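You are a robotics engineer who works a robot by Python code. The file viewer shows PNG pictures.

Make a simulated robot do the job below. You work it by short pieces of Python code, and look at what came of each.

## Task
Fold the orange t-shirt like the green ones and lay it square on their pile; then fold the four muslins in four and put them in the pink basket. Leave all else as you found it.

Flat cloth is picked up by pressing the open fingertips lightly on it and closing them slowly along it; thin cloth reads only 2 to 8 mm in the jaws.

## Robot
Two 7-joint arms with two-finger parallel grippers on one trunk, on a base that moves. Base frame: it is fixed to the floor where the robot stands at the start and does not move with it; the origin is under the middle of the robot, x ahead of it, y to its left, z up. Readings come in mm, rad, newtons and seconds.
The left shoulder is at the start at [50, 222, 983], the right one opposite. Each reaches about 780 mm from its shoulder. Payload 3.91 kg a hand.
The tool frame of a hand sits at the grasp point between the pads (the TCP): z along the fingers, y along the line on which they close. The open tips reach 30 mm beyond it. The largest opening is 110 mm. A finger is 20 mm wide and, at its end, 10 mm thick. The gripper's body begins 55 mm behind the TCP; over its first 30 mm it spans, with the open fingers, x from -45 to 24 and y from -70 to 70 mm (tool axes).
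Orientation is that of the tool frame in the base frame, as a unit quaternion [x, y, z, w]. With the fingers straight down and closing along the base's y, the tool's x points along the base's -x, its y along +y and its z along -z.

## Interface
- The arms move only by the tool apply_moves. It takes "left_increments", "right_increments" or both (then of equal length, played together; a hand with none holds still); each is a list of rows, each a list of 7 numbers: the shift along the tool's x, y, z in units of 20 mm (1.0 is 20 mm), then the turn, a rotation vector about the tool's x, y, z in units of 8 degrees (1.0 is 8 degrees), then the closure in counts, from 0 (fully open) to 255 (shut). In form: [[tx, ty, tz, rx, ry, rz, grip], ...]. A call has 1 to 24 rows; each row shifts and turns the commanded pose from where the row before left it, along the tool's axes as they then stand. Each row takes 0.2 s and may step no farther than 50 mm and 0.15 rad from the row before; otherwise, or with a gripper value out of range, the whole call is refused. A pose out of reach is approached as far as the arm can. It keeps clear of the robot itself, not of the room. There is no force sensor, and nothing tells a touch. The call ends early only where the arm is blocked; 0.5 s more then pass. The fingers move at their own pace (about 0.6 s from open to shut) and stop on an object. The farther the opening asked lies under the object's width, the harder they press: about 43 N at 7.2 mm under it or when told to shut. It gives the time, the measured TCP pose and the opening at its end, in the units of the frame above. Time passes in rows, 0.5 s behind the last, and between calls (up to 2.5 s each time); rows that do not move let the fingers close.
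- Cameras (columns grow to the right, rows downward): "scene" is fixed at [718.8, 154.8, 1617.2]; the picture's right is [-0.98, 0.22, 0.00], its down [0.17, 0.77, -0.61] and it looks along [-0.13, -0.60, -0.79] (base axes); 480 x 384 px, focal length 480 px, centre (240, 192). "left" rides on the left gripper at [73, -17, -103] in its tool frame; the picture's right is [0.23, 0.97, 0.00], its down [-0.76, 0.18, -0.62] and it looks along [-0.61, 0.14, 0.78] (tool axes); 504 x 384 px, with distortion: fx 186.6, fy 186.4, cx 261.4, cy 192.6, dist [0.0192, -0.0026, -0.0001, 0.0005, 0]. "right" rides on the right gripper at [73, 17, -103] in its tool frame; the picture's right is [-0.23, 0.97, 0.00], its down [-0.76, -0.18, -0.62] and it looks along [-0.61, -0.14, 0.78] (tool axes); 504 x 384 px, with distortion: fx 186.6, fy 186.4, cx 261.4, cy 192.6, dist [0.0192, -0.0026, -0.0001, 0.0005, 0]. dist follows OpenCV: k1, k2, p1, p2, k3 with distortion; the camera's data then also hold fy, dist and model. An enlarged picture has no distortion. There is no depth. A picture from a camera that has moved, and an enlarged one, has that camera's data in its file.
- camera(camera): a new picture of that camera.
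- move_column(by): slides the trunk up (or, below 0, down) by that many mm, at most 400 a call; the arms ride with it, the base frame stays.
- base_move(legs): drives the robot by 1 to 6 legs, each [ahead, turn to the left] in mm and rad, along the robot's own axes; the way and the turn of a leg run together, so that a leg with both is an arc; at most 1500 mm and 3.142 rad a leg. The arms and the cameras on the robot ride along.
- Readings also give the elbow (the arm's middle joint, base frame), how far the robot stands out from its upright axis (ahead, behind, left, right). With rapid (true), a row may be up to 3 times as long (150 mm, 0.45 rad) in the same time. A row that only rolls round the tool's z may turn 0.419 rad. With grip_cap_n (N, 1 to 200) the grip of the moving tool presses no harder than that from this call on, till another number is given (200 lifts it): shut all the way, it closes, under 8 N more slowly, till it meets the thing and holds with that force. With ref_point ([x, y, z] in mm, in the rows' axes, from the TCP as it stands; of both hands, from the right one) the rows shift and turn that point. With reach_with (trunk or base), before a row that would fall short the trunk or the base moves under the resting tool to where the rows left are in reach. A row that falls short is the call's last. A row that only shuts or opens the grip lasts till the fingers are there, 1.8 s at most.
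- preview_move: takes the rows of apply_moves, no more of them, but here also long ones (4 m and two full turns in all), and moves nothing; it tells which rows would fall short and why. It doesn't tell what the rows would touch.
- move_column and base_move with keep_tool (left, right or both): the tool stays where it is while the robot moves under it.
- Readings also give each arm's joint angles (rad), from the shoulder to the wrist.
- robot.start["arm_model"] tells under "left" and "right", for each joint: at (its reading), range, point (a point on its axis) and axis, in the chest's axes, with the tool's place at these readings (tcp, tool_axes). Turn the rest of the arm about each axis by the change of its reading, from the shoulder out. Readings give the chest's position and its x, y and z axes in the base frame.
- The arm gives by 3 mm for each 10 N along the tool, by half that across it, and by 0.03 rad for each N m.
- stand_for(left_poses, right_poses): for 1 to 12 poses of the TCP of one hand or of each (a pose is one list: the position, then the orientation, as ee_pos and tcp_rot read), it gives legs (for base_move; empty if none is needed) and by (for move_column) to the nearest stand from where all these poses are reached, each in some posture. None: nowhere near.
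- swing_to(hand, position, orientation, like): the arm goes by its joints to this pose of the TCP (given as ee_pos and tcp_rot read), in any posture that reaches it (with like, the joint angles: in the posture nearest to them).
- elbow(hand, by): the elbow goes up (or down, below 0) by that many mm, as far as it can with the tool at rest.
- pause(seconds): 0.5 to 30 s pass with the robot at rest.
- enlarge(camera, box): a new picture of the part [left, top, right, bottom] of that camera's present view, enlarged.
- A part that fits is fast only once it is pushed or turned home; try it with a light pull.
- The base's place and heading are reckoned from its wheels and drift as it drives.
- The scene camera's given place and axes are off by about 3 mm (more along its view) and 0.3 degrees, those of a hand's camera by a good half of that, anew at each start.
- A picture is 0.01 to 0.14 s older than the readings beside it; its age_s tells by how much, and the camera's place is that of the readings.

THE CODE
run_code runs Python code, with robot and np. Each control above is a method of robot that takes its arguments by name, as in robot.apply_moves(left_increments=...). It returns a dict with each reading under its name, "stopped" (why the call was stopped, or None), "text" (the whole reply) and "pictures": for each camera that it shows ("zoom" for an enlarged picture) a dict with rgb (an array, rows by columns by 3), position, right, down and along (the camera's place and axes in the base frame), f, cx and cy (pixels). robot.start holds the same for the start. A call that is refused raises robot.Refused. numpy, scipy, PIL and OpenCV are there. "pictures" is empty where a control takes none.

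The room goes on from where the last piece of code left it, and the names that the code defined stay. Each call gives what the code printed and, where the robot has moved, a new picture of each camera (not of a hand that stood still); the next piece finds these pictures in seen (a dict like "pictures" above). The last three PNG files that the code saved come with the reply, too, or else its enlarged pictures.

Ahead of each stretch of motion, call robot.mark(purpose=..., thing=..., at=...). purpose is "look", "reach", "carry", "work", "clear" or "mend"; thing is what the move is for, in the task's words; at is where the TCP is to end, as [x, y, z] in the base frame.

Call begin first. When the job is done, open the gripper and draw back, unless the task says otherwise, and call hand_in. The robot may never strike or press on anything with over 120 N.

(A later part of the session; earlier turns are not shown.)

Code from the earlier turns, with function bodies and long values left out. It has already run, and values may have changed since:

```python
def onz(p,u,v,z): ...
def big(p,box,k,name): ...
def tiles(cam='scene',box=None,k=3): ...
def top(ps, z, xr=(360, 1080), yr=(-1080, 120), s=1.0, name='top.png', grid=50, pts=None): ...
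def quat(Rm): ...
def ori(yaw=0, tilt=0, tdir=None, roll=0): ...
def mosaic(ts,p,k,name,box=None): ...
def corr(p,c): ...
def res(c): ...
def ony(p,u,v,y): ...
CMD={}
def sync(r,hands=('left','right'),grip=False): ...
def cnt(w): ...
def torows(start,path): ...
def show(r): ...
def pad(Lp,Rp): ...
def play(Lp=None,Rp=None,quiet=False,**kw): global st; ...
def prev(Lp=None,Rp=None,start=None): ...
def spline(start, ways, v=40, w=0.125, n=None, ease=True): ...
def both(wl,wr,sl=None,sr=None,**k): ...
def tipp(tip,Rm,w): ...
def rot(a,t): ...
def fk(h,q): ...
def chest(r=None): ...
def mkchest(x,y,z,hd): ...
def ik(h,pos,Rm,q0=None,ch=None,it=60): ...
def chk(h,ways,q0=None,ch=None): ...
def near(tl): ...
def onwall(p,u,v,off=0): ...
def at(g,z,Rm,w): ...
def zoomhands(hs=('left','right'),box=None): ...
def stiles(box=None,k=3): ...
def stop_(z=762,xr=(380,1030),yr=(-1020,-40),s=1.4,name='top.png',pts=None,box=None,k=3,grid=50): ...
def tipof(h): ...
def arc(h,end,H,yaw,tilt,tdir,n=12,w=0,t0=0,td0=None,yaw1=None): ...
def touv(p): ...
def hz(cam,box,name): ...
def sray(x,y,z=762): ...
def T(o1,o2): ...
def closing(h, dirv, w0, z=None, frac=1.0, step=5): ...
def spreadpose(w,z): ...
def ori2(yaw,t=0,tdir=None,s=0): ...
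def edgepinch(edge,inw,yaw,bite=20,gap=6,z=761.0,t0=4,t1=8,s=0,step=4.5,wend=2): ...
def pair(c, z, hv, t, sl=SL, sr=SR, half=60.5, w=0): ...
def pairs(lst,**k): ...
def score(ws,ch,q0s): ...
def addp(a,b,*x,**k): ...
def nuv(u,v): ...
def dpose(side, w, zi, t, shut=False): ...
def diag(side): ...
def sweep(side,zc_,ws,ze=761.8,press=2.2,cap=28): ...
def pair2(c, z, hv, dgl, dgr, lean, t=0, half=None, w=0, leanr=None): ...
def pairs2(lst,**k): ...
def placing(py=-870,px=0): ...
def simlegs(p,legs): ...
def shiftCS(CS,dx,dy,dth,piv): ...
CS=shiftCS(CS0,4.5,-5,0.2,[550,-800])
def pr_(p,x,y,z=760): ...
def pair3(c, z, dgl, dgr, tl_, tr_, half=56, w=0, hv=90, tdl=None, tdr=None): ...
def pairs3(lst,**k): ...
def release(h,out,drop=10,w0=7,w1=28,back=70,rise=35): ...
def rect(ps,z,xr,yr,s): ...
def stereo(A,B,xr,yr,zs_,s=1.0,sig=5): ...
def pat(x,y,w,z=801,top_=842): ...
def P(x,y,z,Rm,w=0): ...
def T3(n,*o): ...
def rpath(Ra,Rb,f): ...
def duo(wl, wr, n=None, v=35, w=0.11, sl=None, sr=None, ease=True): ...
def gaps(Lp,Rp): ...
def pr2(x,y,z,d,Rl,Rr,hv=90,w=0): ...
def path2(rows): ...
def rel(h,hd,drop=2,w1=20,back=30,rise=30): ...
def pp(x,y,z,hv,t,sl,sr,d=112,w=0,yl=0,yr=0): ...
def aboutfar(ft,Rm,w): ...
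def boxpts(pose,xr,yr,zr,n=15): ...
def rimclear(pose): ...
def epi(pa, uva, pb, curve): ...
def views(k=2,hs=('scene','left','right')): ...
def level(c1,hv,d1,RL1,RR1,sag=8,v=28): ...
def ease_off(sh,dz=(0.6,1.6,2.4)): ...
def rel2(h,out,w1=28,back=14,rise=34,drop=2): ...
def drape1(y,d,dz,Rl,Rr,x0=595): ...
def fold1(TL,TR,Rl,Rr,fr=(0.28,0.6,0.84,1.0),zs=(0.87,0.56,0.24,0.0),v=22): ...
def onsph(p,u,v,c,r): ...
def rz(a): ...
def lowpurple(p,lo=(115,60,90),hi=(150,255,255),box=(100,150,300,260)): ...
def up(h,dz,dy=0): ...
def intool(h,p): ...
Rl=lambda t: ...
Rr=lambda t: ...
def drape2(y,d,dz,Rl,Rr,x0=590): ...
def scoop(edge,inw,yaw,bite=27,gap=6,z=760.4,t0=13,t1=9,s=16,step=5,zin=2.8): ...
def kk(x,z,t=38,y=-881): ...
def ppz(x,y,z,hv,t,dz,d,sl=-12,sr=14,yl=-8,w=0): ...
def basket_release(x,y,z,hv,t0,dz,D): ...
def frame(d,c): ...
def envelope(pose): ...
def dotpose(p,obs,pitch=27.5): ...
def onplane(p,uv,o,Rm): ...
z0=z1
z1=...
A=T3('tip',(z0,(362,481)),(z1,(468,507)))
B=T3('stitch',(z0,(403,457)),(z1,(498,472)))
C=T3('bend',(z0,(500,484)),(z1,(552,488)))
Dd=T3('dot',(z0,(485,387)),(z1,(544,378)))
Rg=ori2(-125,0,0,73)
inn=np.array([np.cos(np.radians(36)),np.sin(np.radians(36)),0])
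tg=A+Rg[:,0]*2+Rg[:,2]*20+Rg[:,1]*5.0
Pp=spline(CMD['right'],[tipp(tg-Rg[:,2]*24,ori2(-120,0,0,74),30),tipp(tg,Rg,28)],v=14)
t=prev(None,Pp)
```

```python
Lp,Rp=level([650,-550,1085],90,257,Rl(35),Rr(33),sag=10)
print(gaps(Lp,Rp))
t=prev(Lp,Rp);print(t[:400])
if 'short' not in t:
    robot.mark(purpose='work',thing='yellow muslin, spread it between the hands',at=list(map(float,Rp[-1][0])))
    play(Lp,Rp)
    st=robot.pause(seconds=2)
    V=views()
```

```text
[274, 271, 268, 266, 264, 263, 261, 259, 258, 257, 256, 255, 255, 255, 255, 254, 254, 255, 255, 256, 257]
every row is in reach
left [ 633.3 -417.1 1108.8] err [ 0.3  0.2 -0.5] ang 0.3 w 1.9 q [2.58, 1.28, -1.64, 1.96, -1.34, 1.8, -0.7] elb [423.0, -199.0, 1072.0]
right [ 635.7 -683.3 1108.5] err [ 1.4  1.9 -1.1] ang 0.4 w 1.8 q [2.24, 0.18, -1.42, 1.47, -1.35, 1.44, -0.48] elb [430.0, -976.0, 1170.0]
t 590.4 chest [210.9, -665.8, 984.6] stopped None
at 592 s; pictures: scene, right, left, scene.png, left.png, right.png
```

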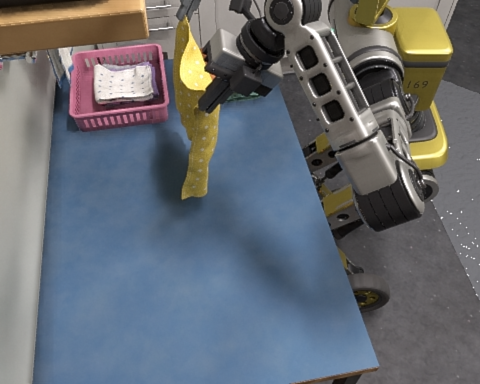

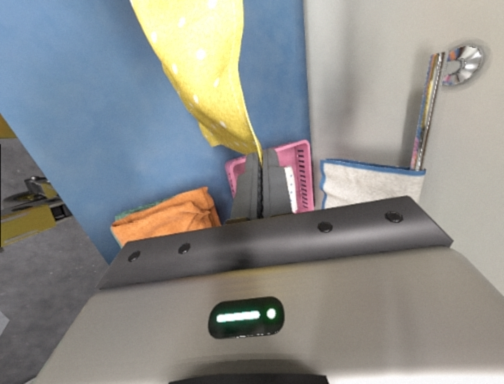

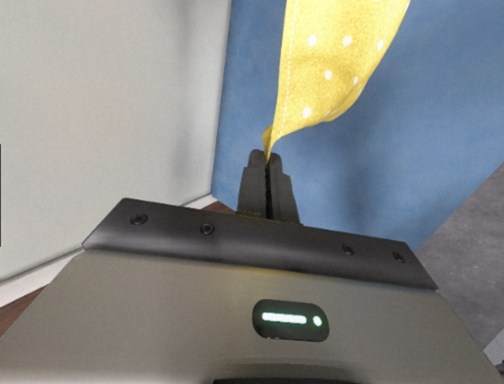

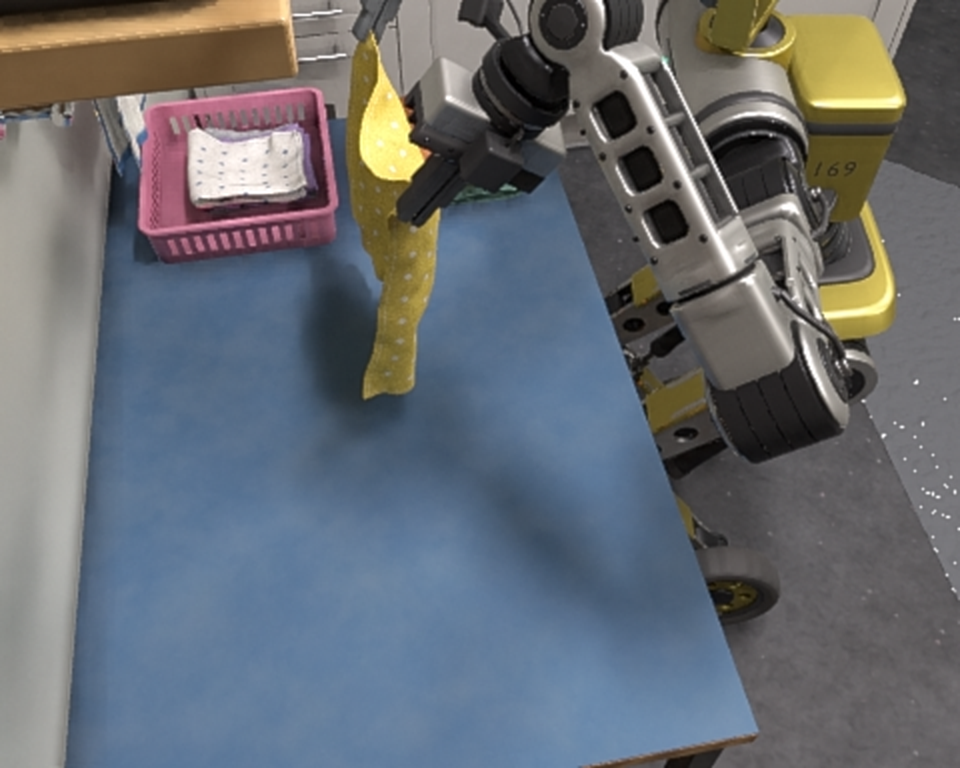

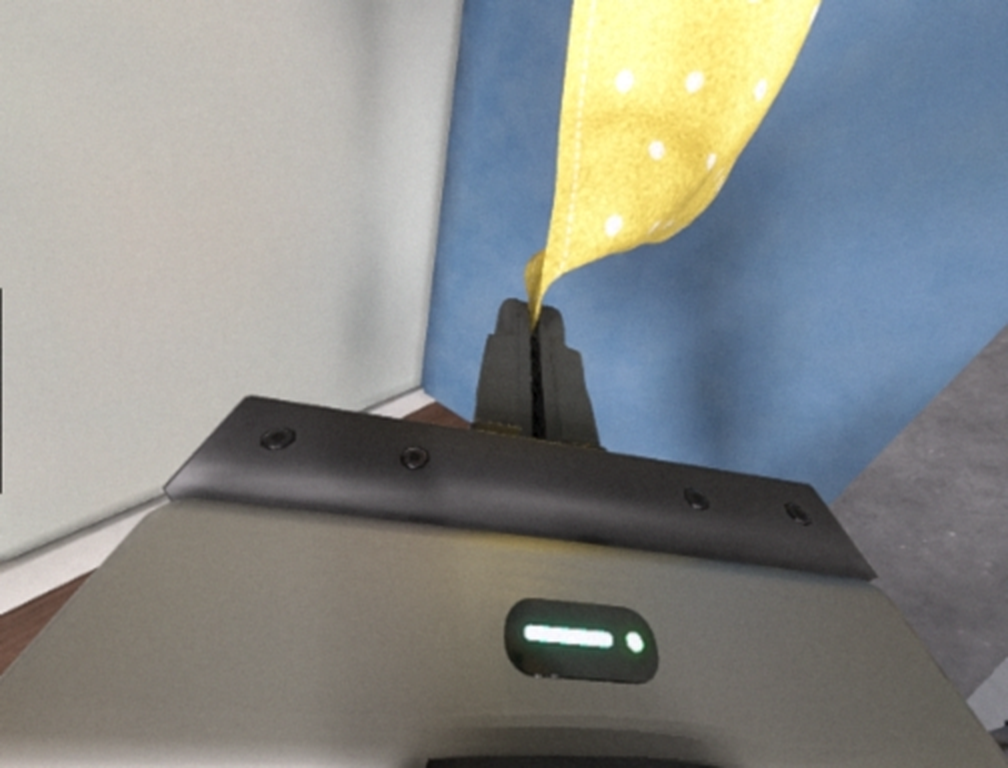

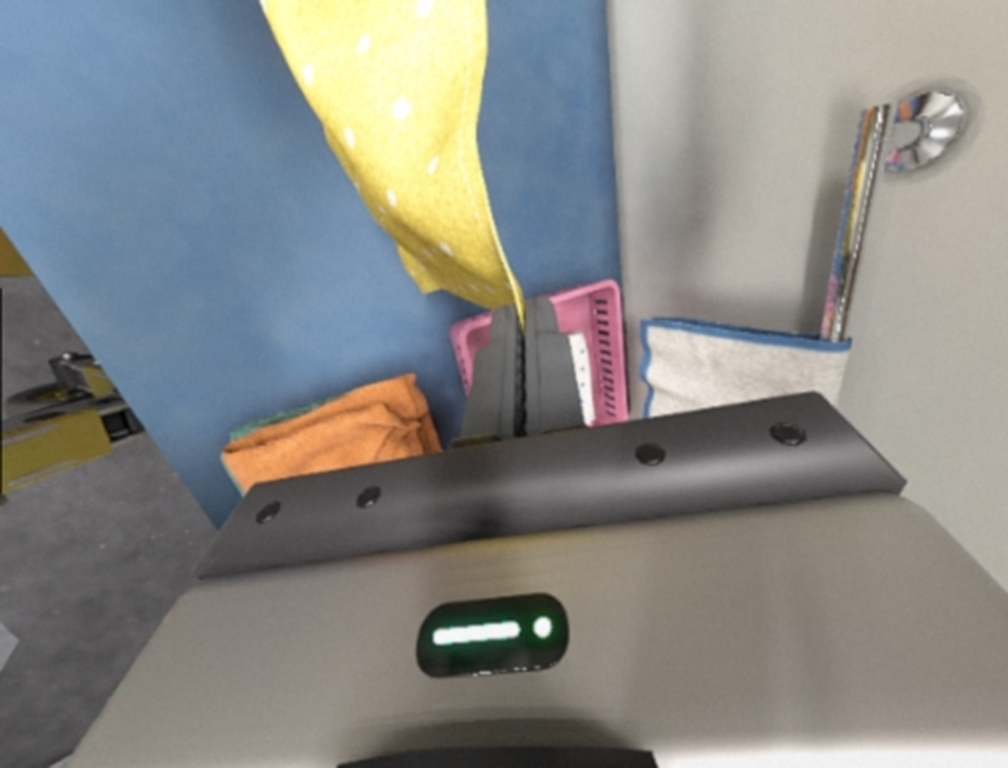

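```python
zs=corr(hz('scene',[120,10,290,210],'a.png'),CS)
zr=hz('right',[150,80,290,190],'b.png')
zl=hz('left',[240,60,400,180],'c.png')
```

```text
at 592 s; pictures: a.png, b.png, c.png
```

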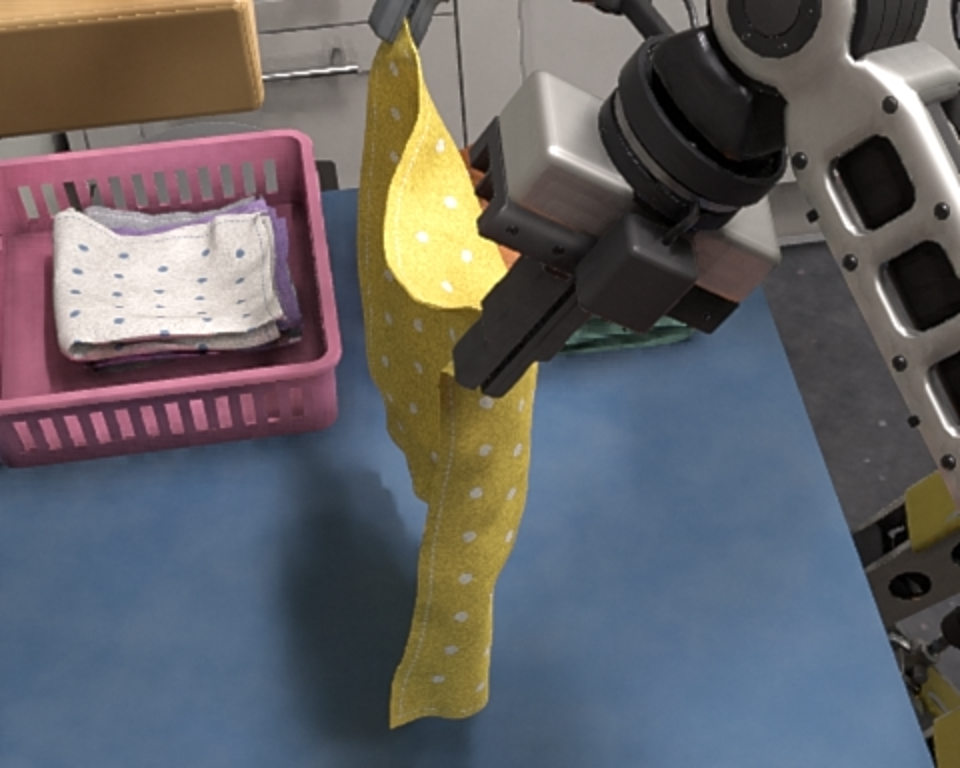

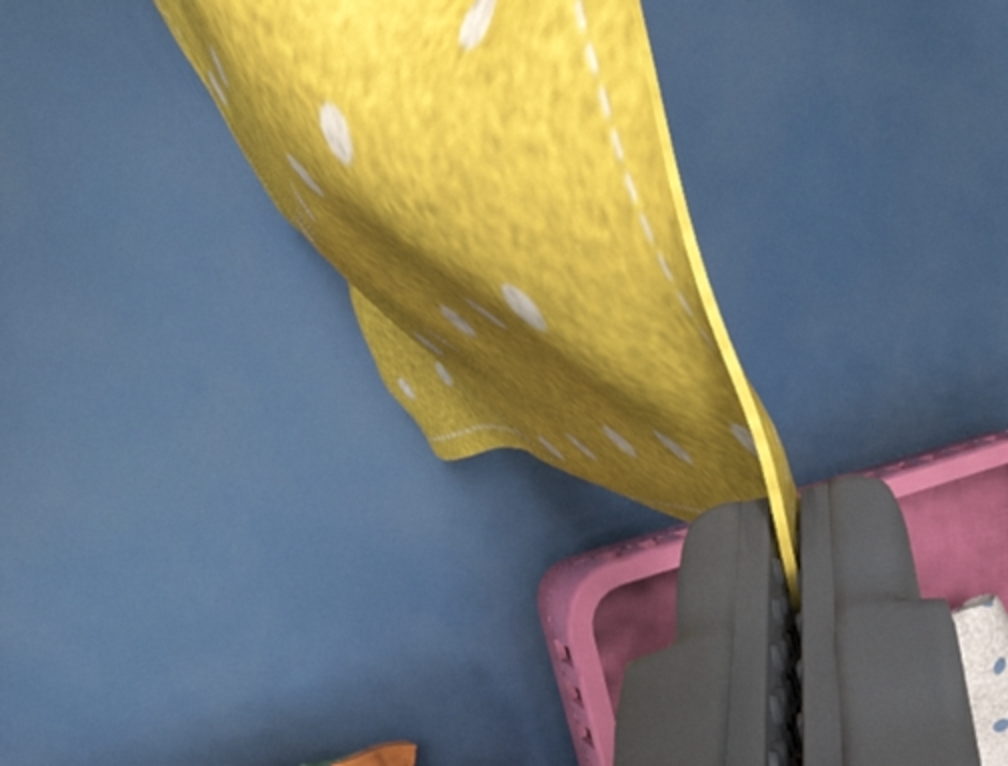

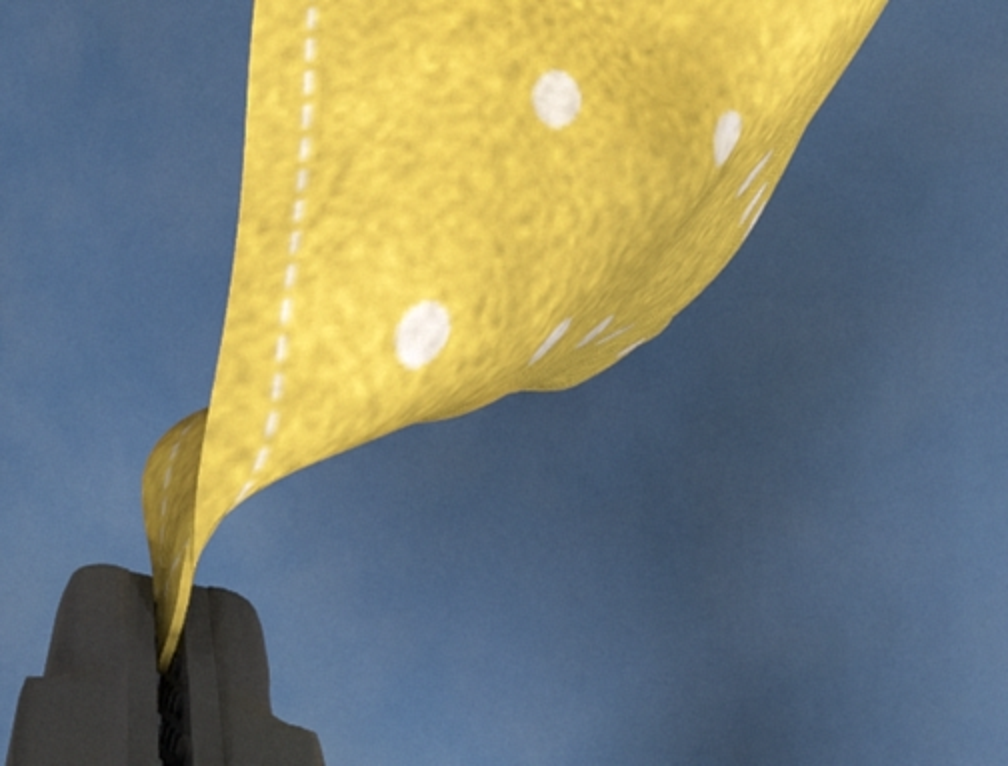

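```python
cr=T3('right corner',(zs,(428,503)),(zr,(441,460)))
print(onsph(zs,390,727,tipof('left'),282))
for z in (795,805,815): print(z,onz(zs,390/2,727/2,z),onz(zs,487/2,705/2,z),onz(zs,440/2,716/2,z))
# hem sag
print(epi(zr,(650,60),zs,[(405,25),(420,100),(398,160),(385,230),(400,280),(420,300),(478,310)]))
print(epi(V['right'],(486,10),zs,[(405,25),(420,100),(398,160),(385,230),(400,280),(420,300),(478,310)]))
print(epi(V['left'],(572,10),zs,[(398,160),(385,230),(400,280),(420,300),(478,310)]))
print(tipof('left'),tipof('right'))
```

```text
right corner [ 677.3 -699.3  740.1] [19.1, 19.1]
([array([ 714.4, -169.2, 1193.3]), array([ 710.4, -458.2,  812. ])], 149.3)
795 [ 710.3 -471.1  795. ] [ 655. -475.  795.] [ 682.  -472.8  795. ]
805 [ 710.4 -463.5  805. ] [ 655.8 -467.3  805. ] [ 682.4 -465.2  805. ]
815 [ 710.5 -455.9  815. ] [ 656.6 -459.7  815. ] [ 682.9 -457.6  815. ]
(array([ 646.8, -624.7, 1086.3]), 0.2, array([419.2,  96.2]))
(array([ 669. , -575.6, 1068.5]), 0.1, array([391.5, 195. ]))
(array([ 672.3, -522.7, 1059.8]), 0.1, array([402., 282.]))
[ 650.  -421.5 1085. ] [ 650.  -678.5 1085. ]
at 592 s; pictures: none, as the robot has not moved
```

```python
k=pr2(590,-546,1070,271,Rl(35),Rr(33))
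Lp,Rp=duo([k[0]],[k[1]],v=20)
t=prev(Lp,Rp);print(t[:400],gaps(Lp,Rp))
if 'short' not in t:
    robot.mark(purpose='work',thing='yellow muslin, draw taut and lay down',at=list(map(float,Rp[-1][0])))
    play(Lp,Rp)
    zs=corr(hz('scene',[140,10,310,210],'a.png'),CS)
    V=views(hs=('left','right'))
```

```text
every row is in reach [259, 262, 266, 269, 271]
left [ 572.8 -405.5 1093.8] err [-0.2  0.8 -0.5] ang 0.5 w 1.9 q [2.65, 1.41, -1.55, 2.13, -1.23, 1.91, -0.61] elb [402.0, -183.0, 1044.0]
right [ 576.3 -687.3 1094. ] err [ 2.   0.9 -0.6] ang 0.2 w 1.8 q [2.29, 0.28, -1.4, 1.73, -1.31, 1.43, -0.31] elb [411.0, -1002.0, 1178.0]
t 593.7 chest [210.9, -665.9, 984.2] stopped None
at 594 s; pictures: scene, right, left, a.png, left.png, right.png
```

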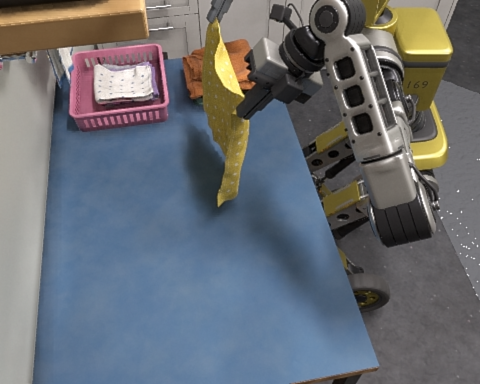

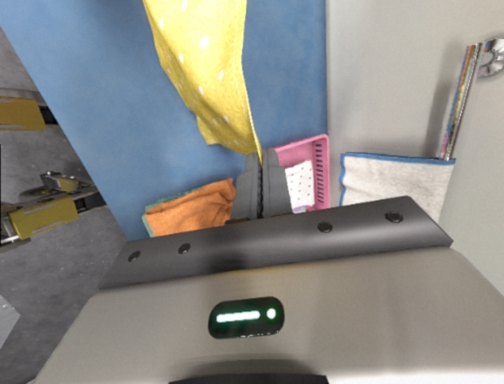

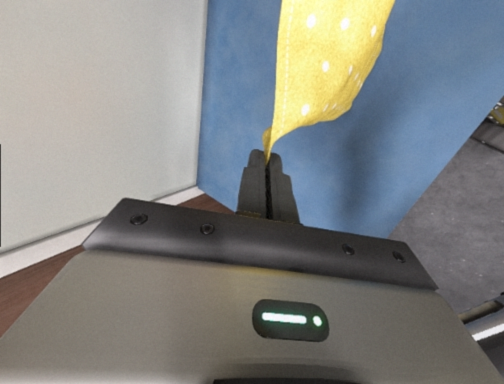

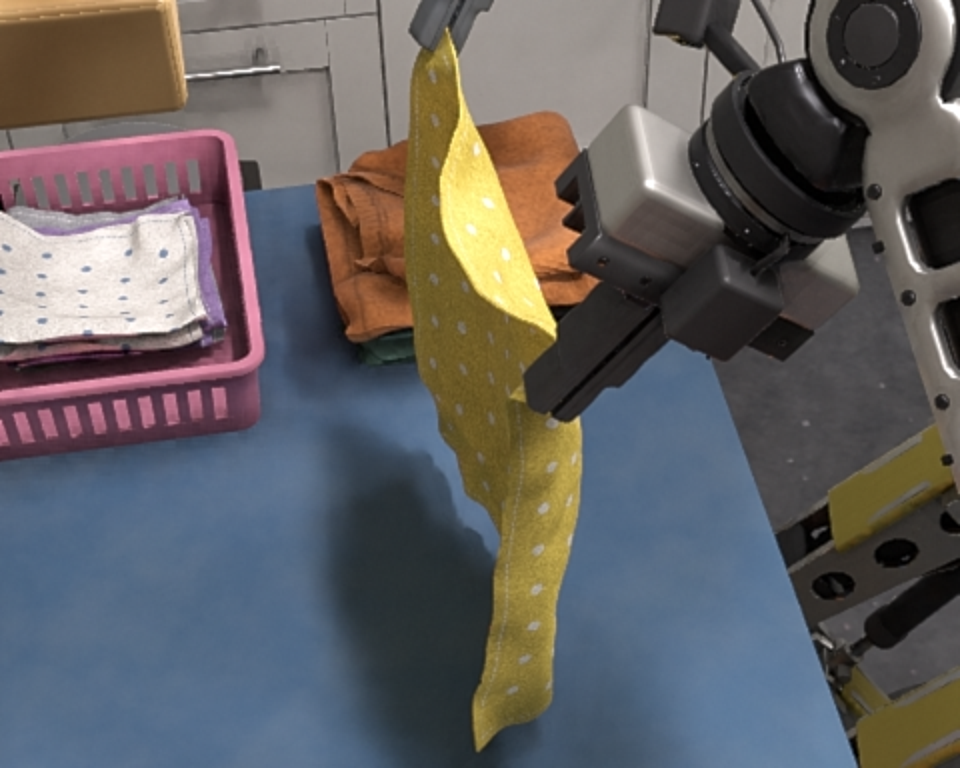

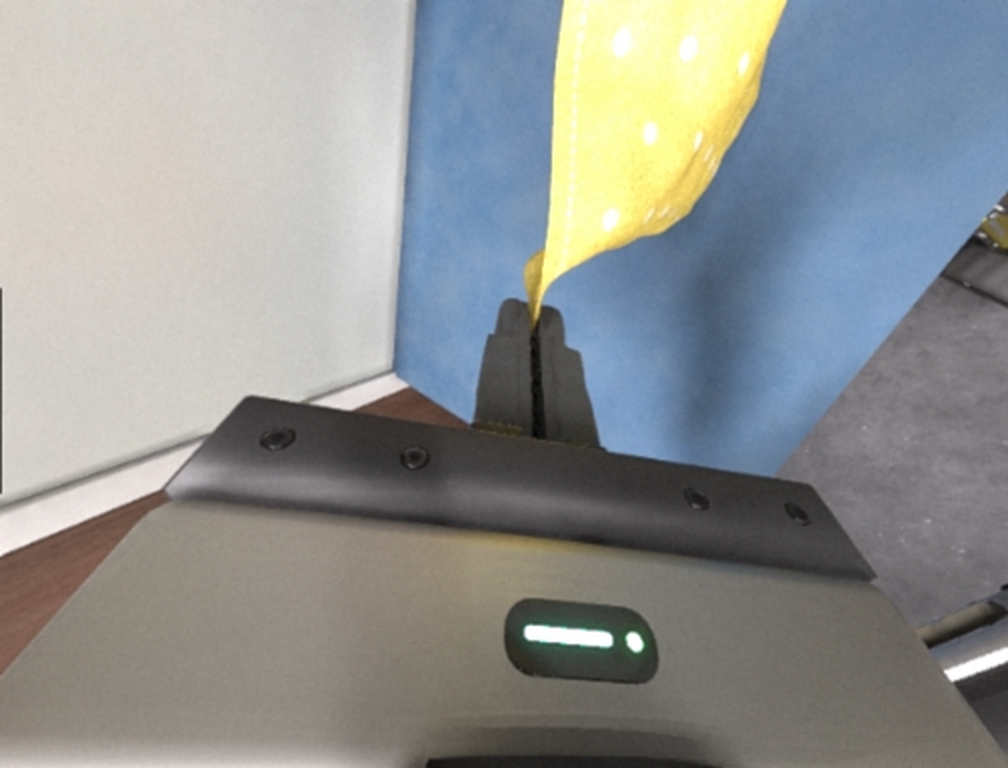

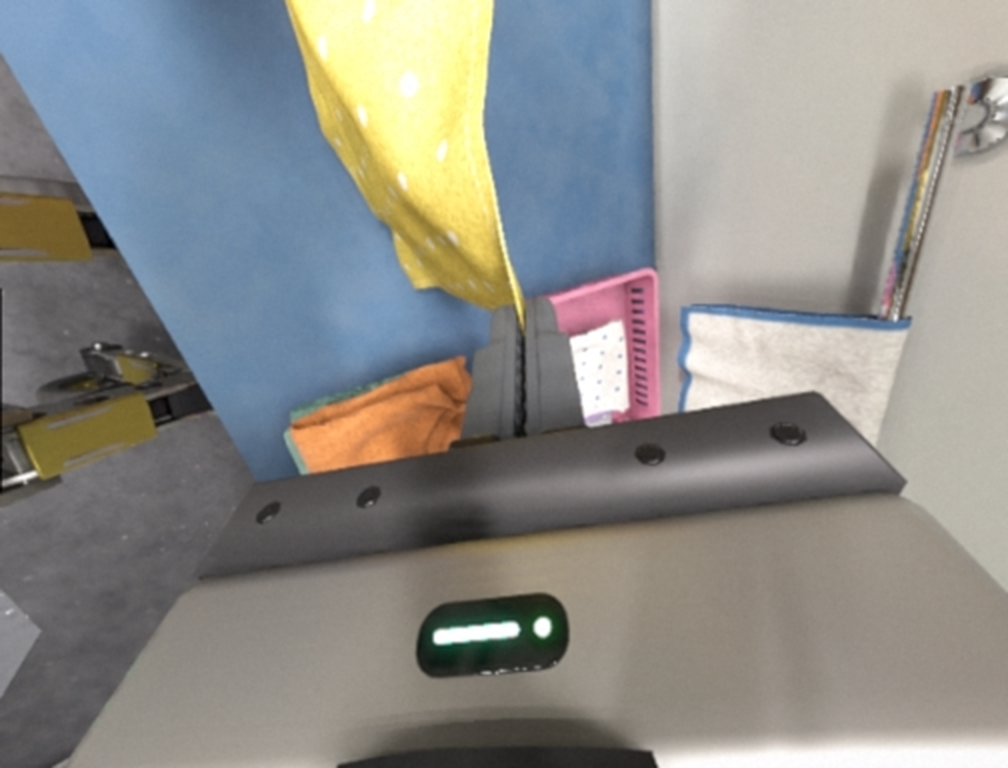

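```python
cr=T3('right corner',(zs,(440,432)),(V['right'],(414,288)))
print(onsph(zs,477,751,tipof('left'),284))
for z in (780,790,800): print(z,onz(zs,477/2,751/2,z),onz(zs,550/2,708/2,z))
hem=[(445,30),(457,60),(461,115),(443,170),(443,220),(465,275),(510,312),(555,335)]
for uv in [(500,210),(486,120),(492,10)]: print(epi(V['right'],uv,zs,hem))
for uv in [(563,5),(553,100),(550,200)]: print(epi(V['left'],uv,zs,hem[3:]))
print(tipof('left'),tipof('right'))
```

```text
right corner [ 606.7 -689.   795.7] [7.8, 7.8]
([array([ 668.7, -160.7, 1179.9]), array([ 623.9, -439.8,  789.6])], 150.3)
780 [ 622.8 -446.7  780. ] [ 576.3 -467.6  780. ]
790 [ 623.9 -439.5  790. ] [ 578.  -460.2  790. ]
800 [ 625.1 -432.4  800. ] [ 579.7 -452.8  800. ]
(array([ 587.7, -638.5, 1078.6]), 0.1, array([458.4,  79.2]))
(array([ 594.4, -611.6, 1067.8]), 0.0, array([455.6, 131.5]))
(array([ 606. , -582.7, 1063.5]), 0.1, array([443. , 177.5]))
(array([ 605.7, -507. , 1061. ]), 0.0, array([474. , 282.4]))
(array([ 598.6, -483.1, 1067.3]), 0.2, array([498.8, 302.8]))
(array([ 587. , -456.1, 1075. ]), 0.0, array([537. , 325.8]))
[ 590.  -410.5 1070. ] [ 590.  -681.5 1070. ]
at 594 s; pictures: none, as the robot has not moved
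```

```python
d=276
ks=[pr2(582,-528,1050,d,Rl(35),Rr(33)),pr2(612,-540,1032,d,Rl(34),Rr(32)),pr2(650,-549,1014,d,Rl(32),Rr(31)),pr2(714,-550,970,d,Rl(29),Rr(30)),pr2(772,-548,928,d,Rl(26),Rr(30)),pr2(806,-546,914,d,Rl(25),Rr(30))]
Lp,Rp=duo([k[0] for k in ks],[k[1] for k in ks],v=22)
t=prev(Lp,Rp);print(t[:400],gaps(Lp,Rp))
if 'short' not in t:
    robot.mark(purpose='work',thing='yellow muslin, lay its lower half on the table',at=list(map(float,Rp[-1][0])))
    play(Lp,Rp)
    V=views()
```

```text
every row is in reach [274, 276, 276, 276, 276, 276, 276, 276, 276, 276, 276, 276, 276, 276, 276]
left [ 793.5 -404.3  939.7] err [ 0.1 -0.5 -1.2] ang 0.3 w 1.9 q [2.11, 1.18, -1.85, 1.62, -1.5, 1.35, -0.96] elb [479.0, -223.0, 1046.0]
right [ 792.8 -689.5  937.6] err [ 1.2  1.2 -1.8] ang 0.6 w 1.8 q [1.85, -0.02, -1.62, 1.04, -1.54, 1.16, -0.79] elb [496.0, -931.0, 1066.0]
t 599.4 chest [211.0, -665.9, 983.6] stopped None
at 600 s; pictures: scene, right, left, scene.png, left.png, right.png
```

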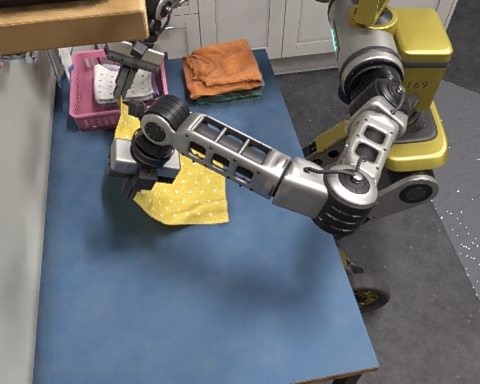

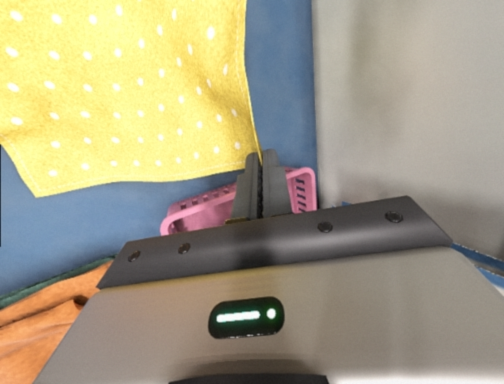

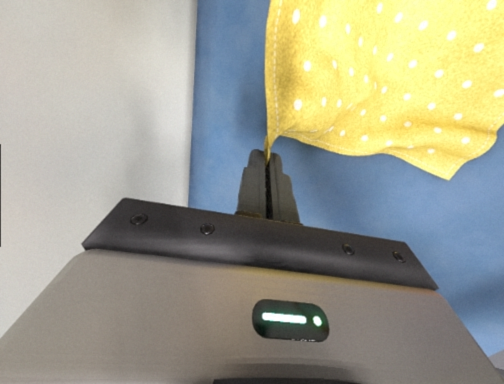

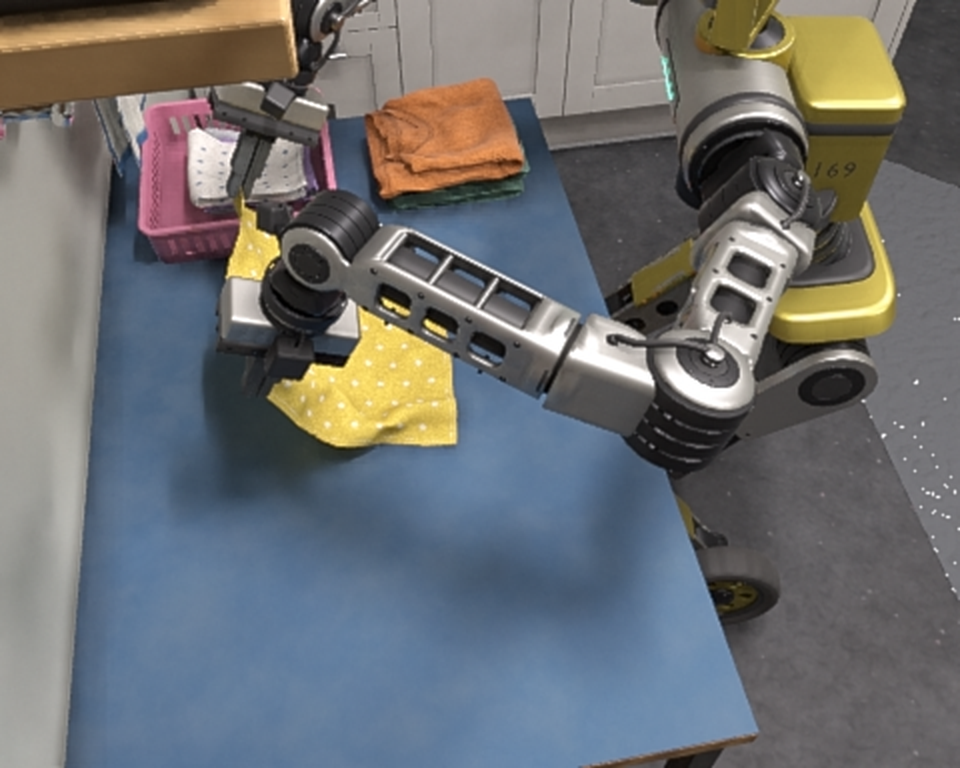

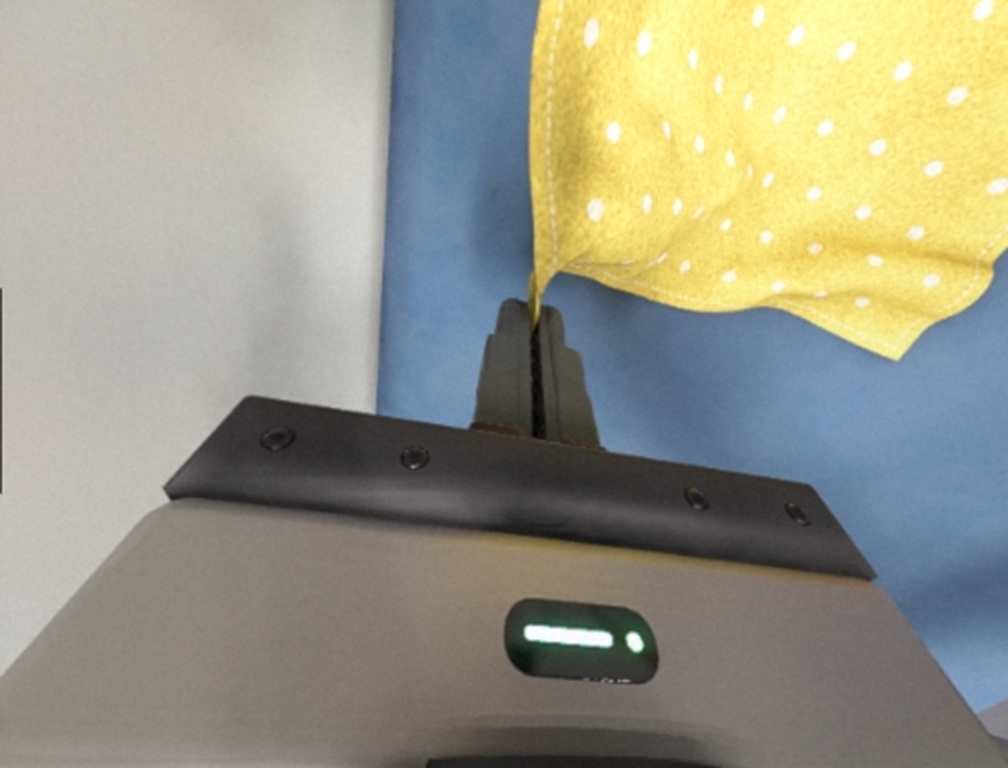

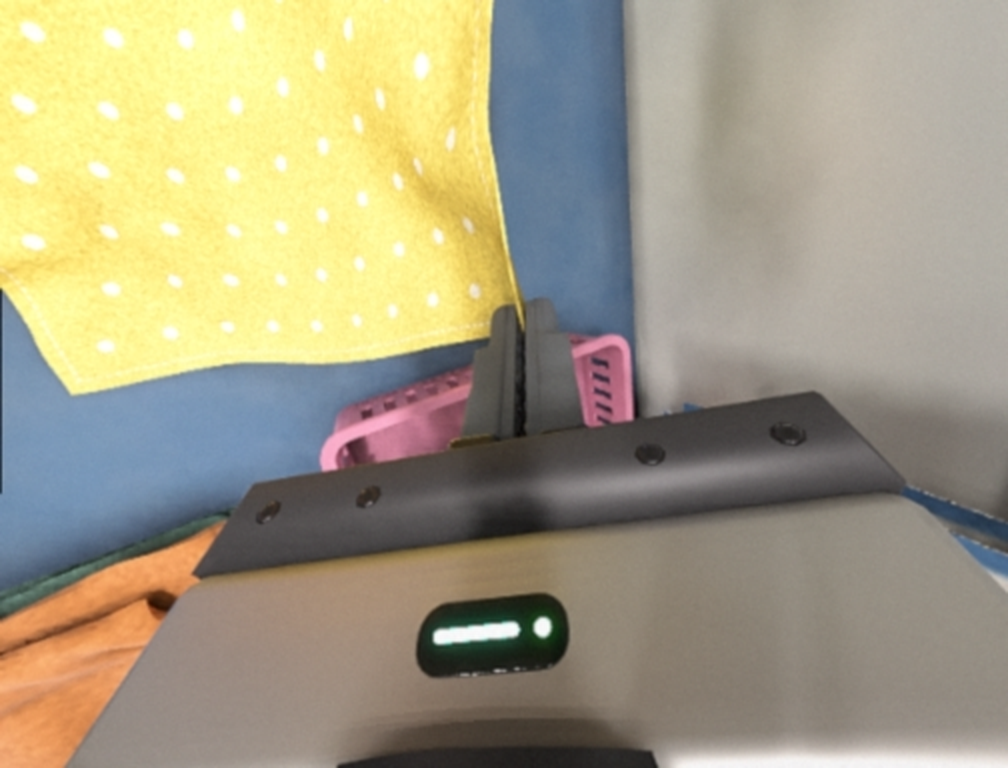

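```python
NL=T3('near left',(V['scene'],(456,444)),(V['left'],(899,359)))
print('NL',onz(V['scene'],456/2,444/2,762),onz(V['left'],899/2,359/2,762))
print('NR',onz(V['right'],73/2,394/2,762))
for uv in [(230,364),(330,362),(0,287)]: print('R edge',onz(V['right'],uv[0]/2,uv[1]/2,763))
for uv in [(783,308),(720,312),(930,325),(990,290),(1005,252)]: print('L edge',onz(V['left'],uv[0]/2,uv[1]/2,765))
for uv in [(385,444),(335,447),(456,400),(450,355)]: print('S edge',onz(V['scene'],uv[0]/2,uv[1]/2,765))
top([V['left']],762,(540,860),(-720,-360),2.5,'a.png');top([V['right']],762,(540,860),(-740,-380),2.5,'b.png')
zl=hz('left',[350,90,504,210],'c.png')
```

```text
near left [ 620.2 -412.8  767.4] [1.7, 1.7]
NL [ 621.1 -415.3  762. ] [ 615.7 -412.4  762. ]
NR [ 601.2 -688.7  762. ]
R edge [ 672.4 -695.7  763. ]
R edge [ 724.6 -713.   763. ]
R edge [ 606.  -631.1  763. ]
L edge [ 686.5 -422.   765. ]
L edge [ 718.9 -408.2  765. ]
L edge [ 616.2 -435.4  765. ]
L edge [ 605.1 -459.4  765. ]
L edge [ 611.4 -477.4  765. ]
S edge [ 695.4 -429.1  765. ]
S edge [ 748.  -436.4  765. ]
S edge [ 610.  -470.6  765. ]
S edge [ 604.2 -534.9  765. ]
at 600 s; pictures: a.png, b.png, c.png
```

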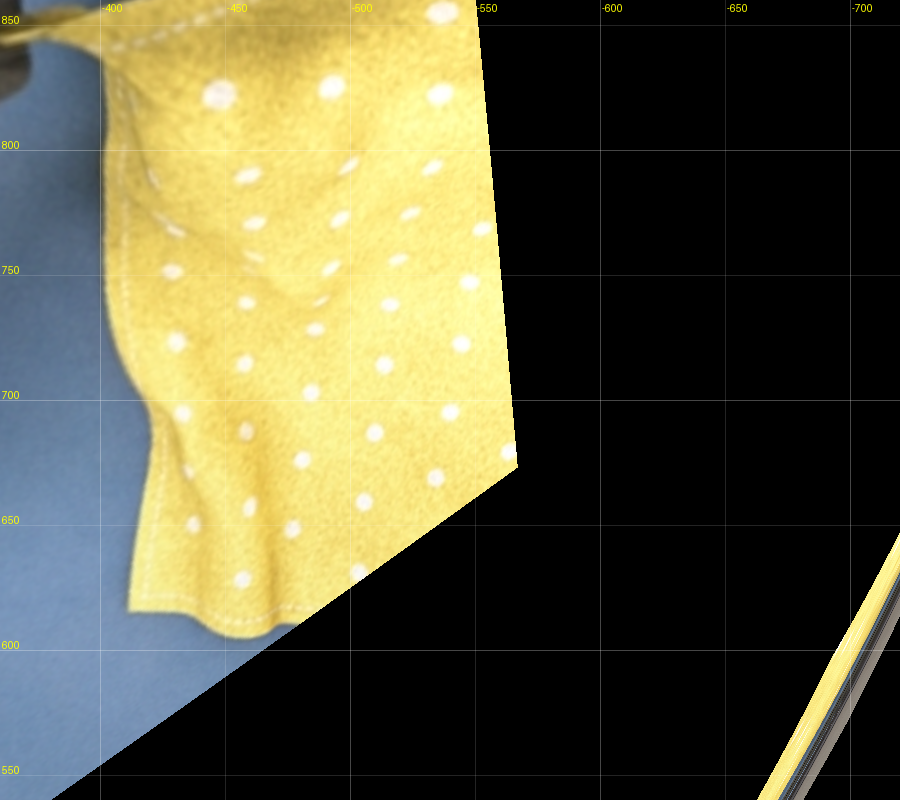

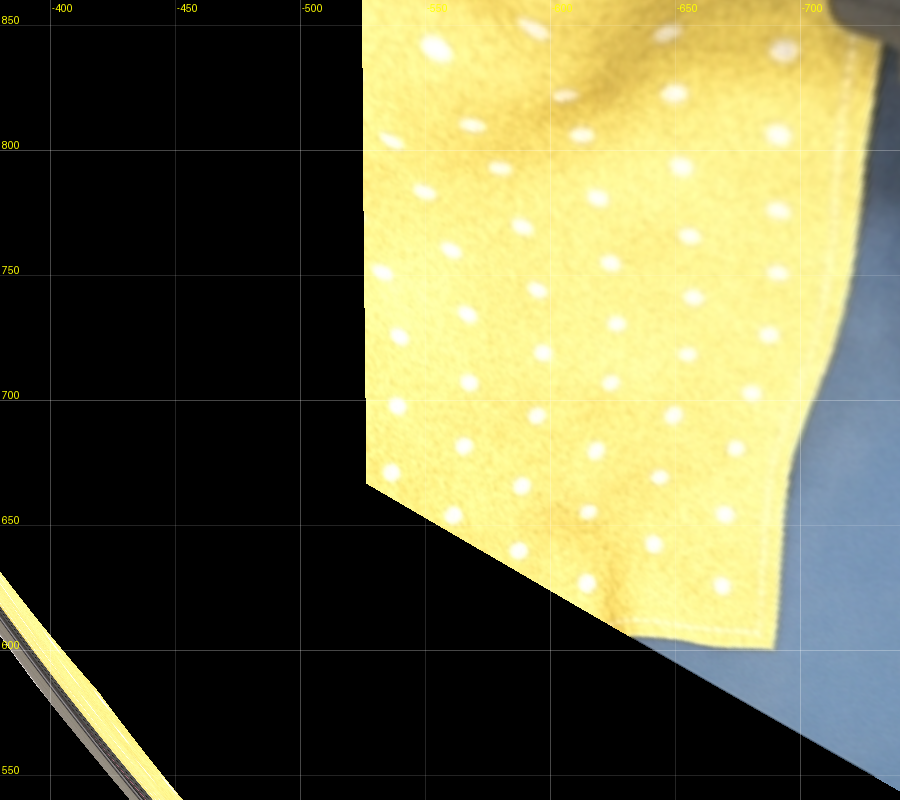

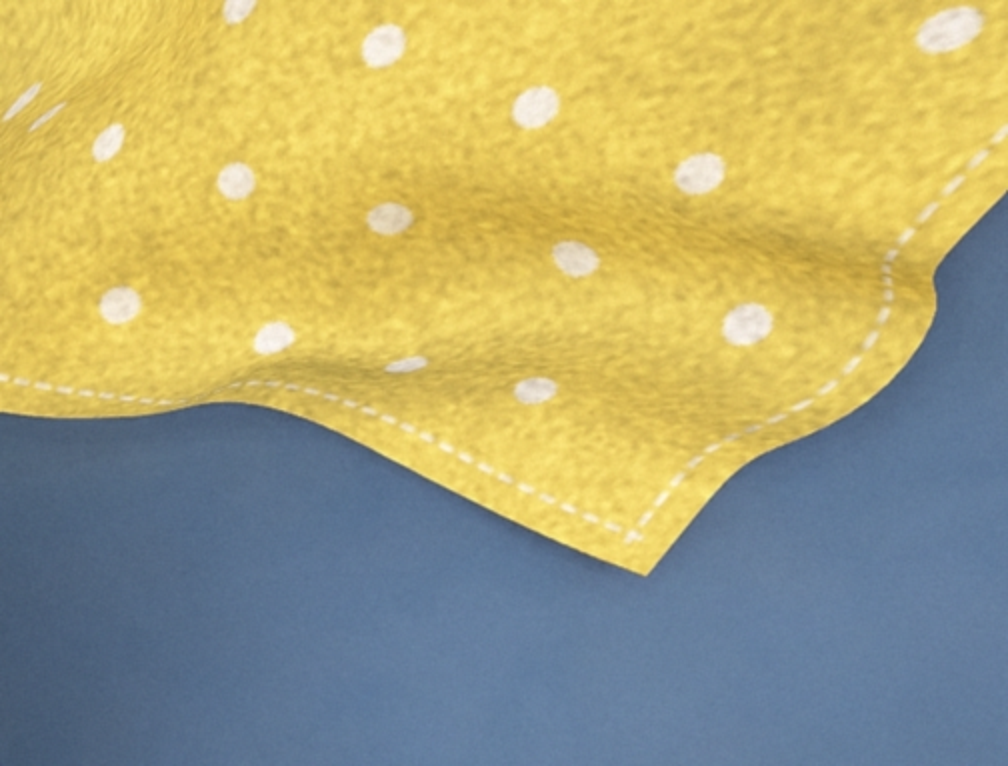

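```python
Lp,Rp=fold1([626,-408,773],[619,-680,772],ori2(90,30,0,8),ori2(-88,30,0,12))
t=prev(Lp,Rp);print(t[:400],gaps(Lp,Rp))
if 'short' not in t:
    robot.mark(purpose='work',thing='yellow muslin, first fold',at=list(map(float,Rp[-1][0])))
    play(Lp,Rp)
    V=views()
```

```text
every row is in reach [276, 275, 275, 275, 274, 274, 273, 273, 273, 273, 272, 272]
left [ 610.2 -404.4  799. ] err [-0.9 -0.6  0.3] ang 0.4 w 1.9 q [1.98, 1.82, -2.04, 2.49, -2.01, 1.18, -0.65] elb [324.0, -164.0, 953.0]
right [ 605.7 -685.9  796.5] err [ 1.2  0.3 -1. ] ang 0.3 w 1.8 q [1.81, 0.21, -1.87, 2.01, -2.03, 1.07, 0.1] elb [484.0, -998.0, 1047.0]
t 602.8 chest [210.9, -666.0, 983.9] stopped None
at 603 s; pictures: scene, right, left, scene.png, left.png, right.png
```

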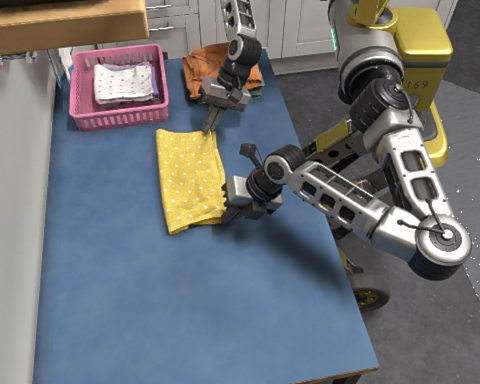

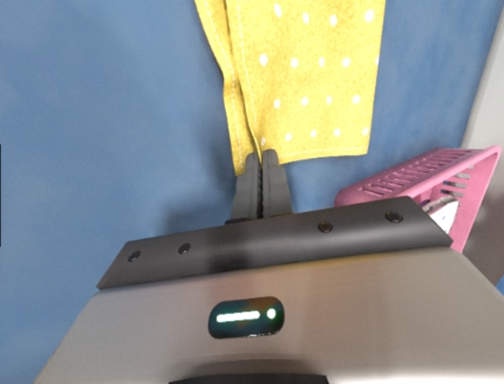

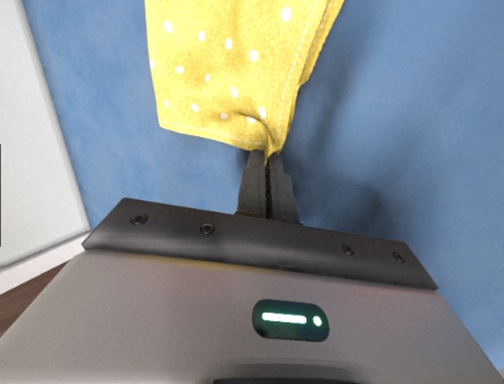

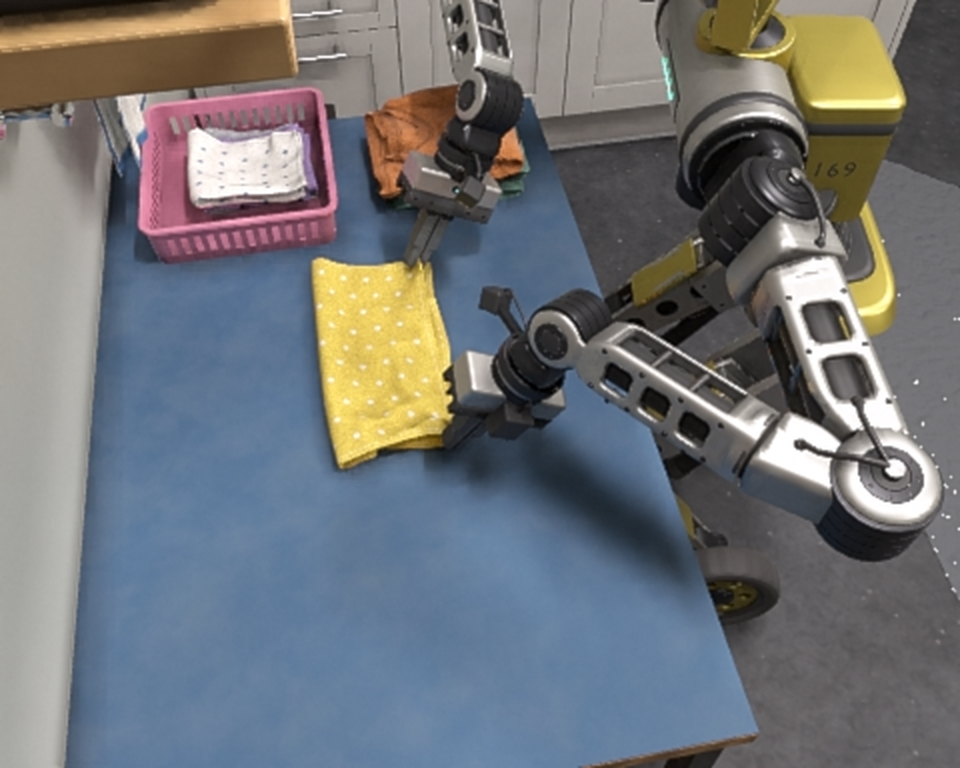

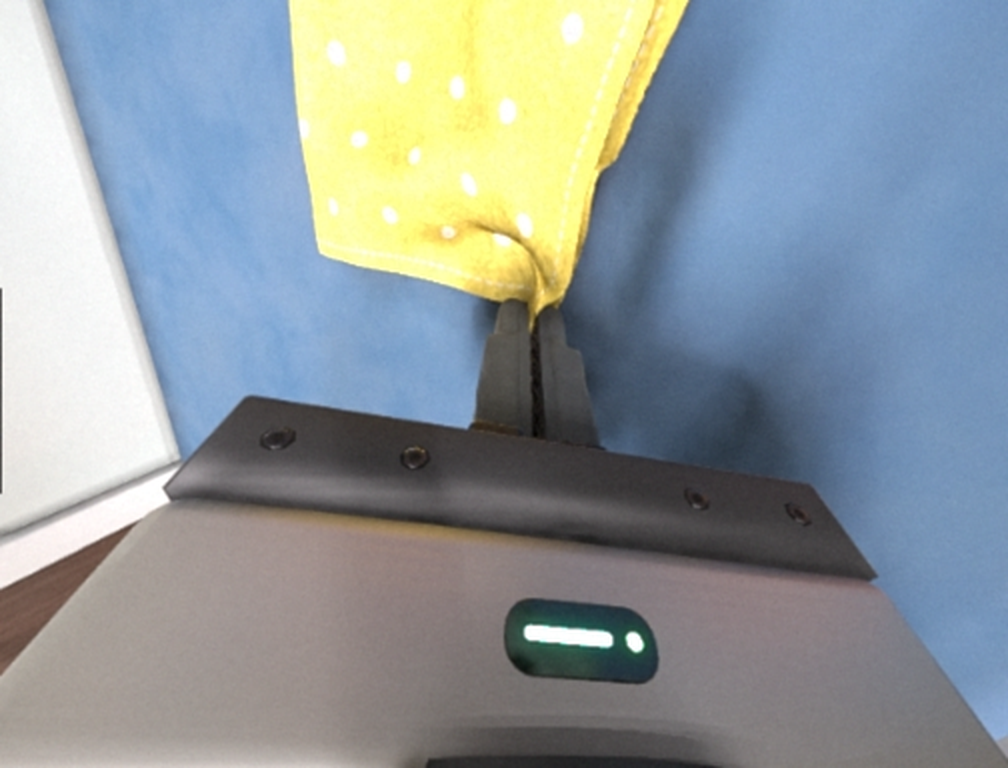

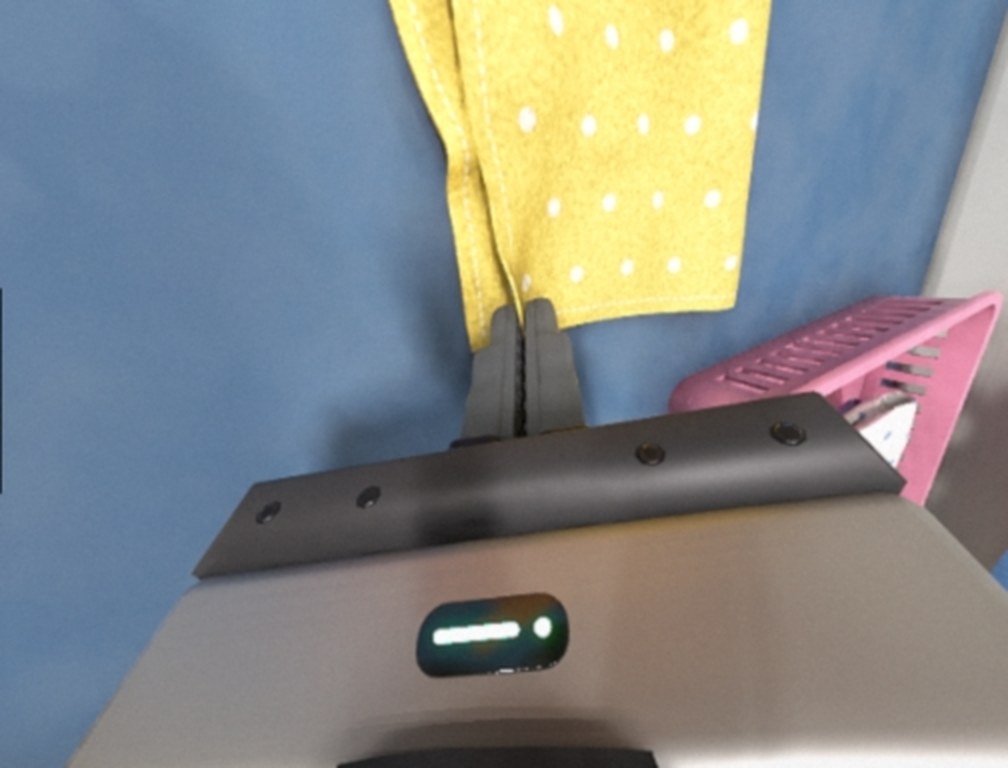

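```python
top([V['right']],765,(560,800),(-740,-500),3.5,'a.png');top([V['left']],768,(560,800),(-600,-360),3.5,'b.png')
zs=corr(hz('scene',[140,115,250,245],'c.png'),CS)
```

```text
at 603 s; pictures: a.png, b.png, c.png
```

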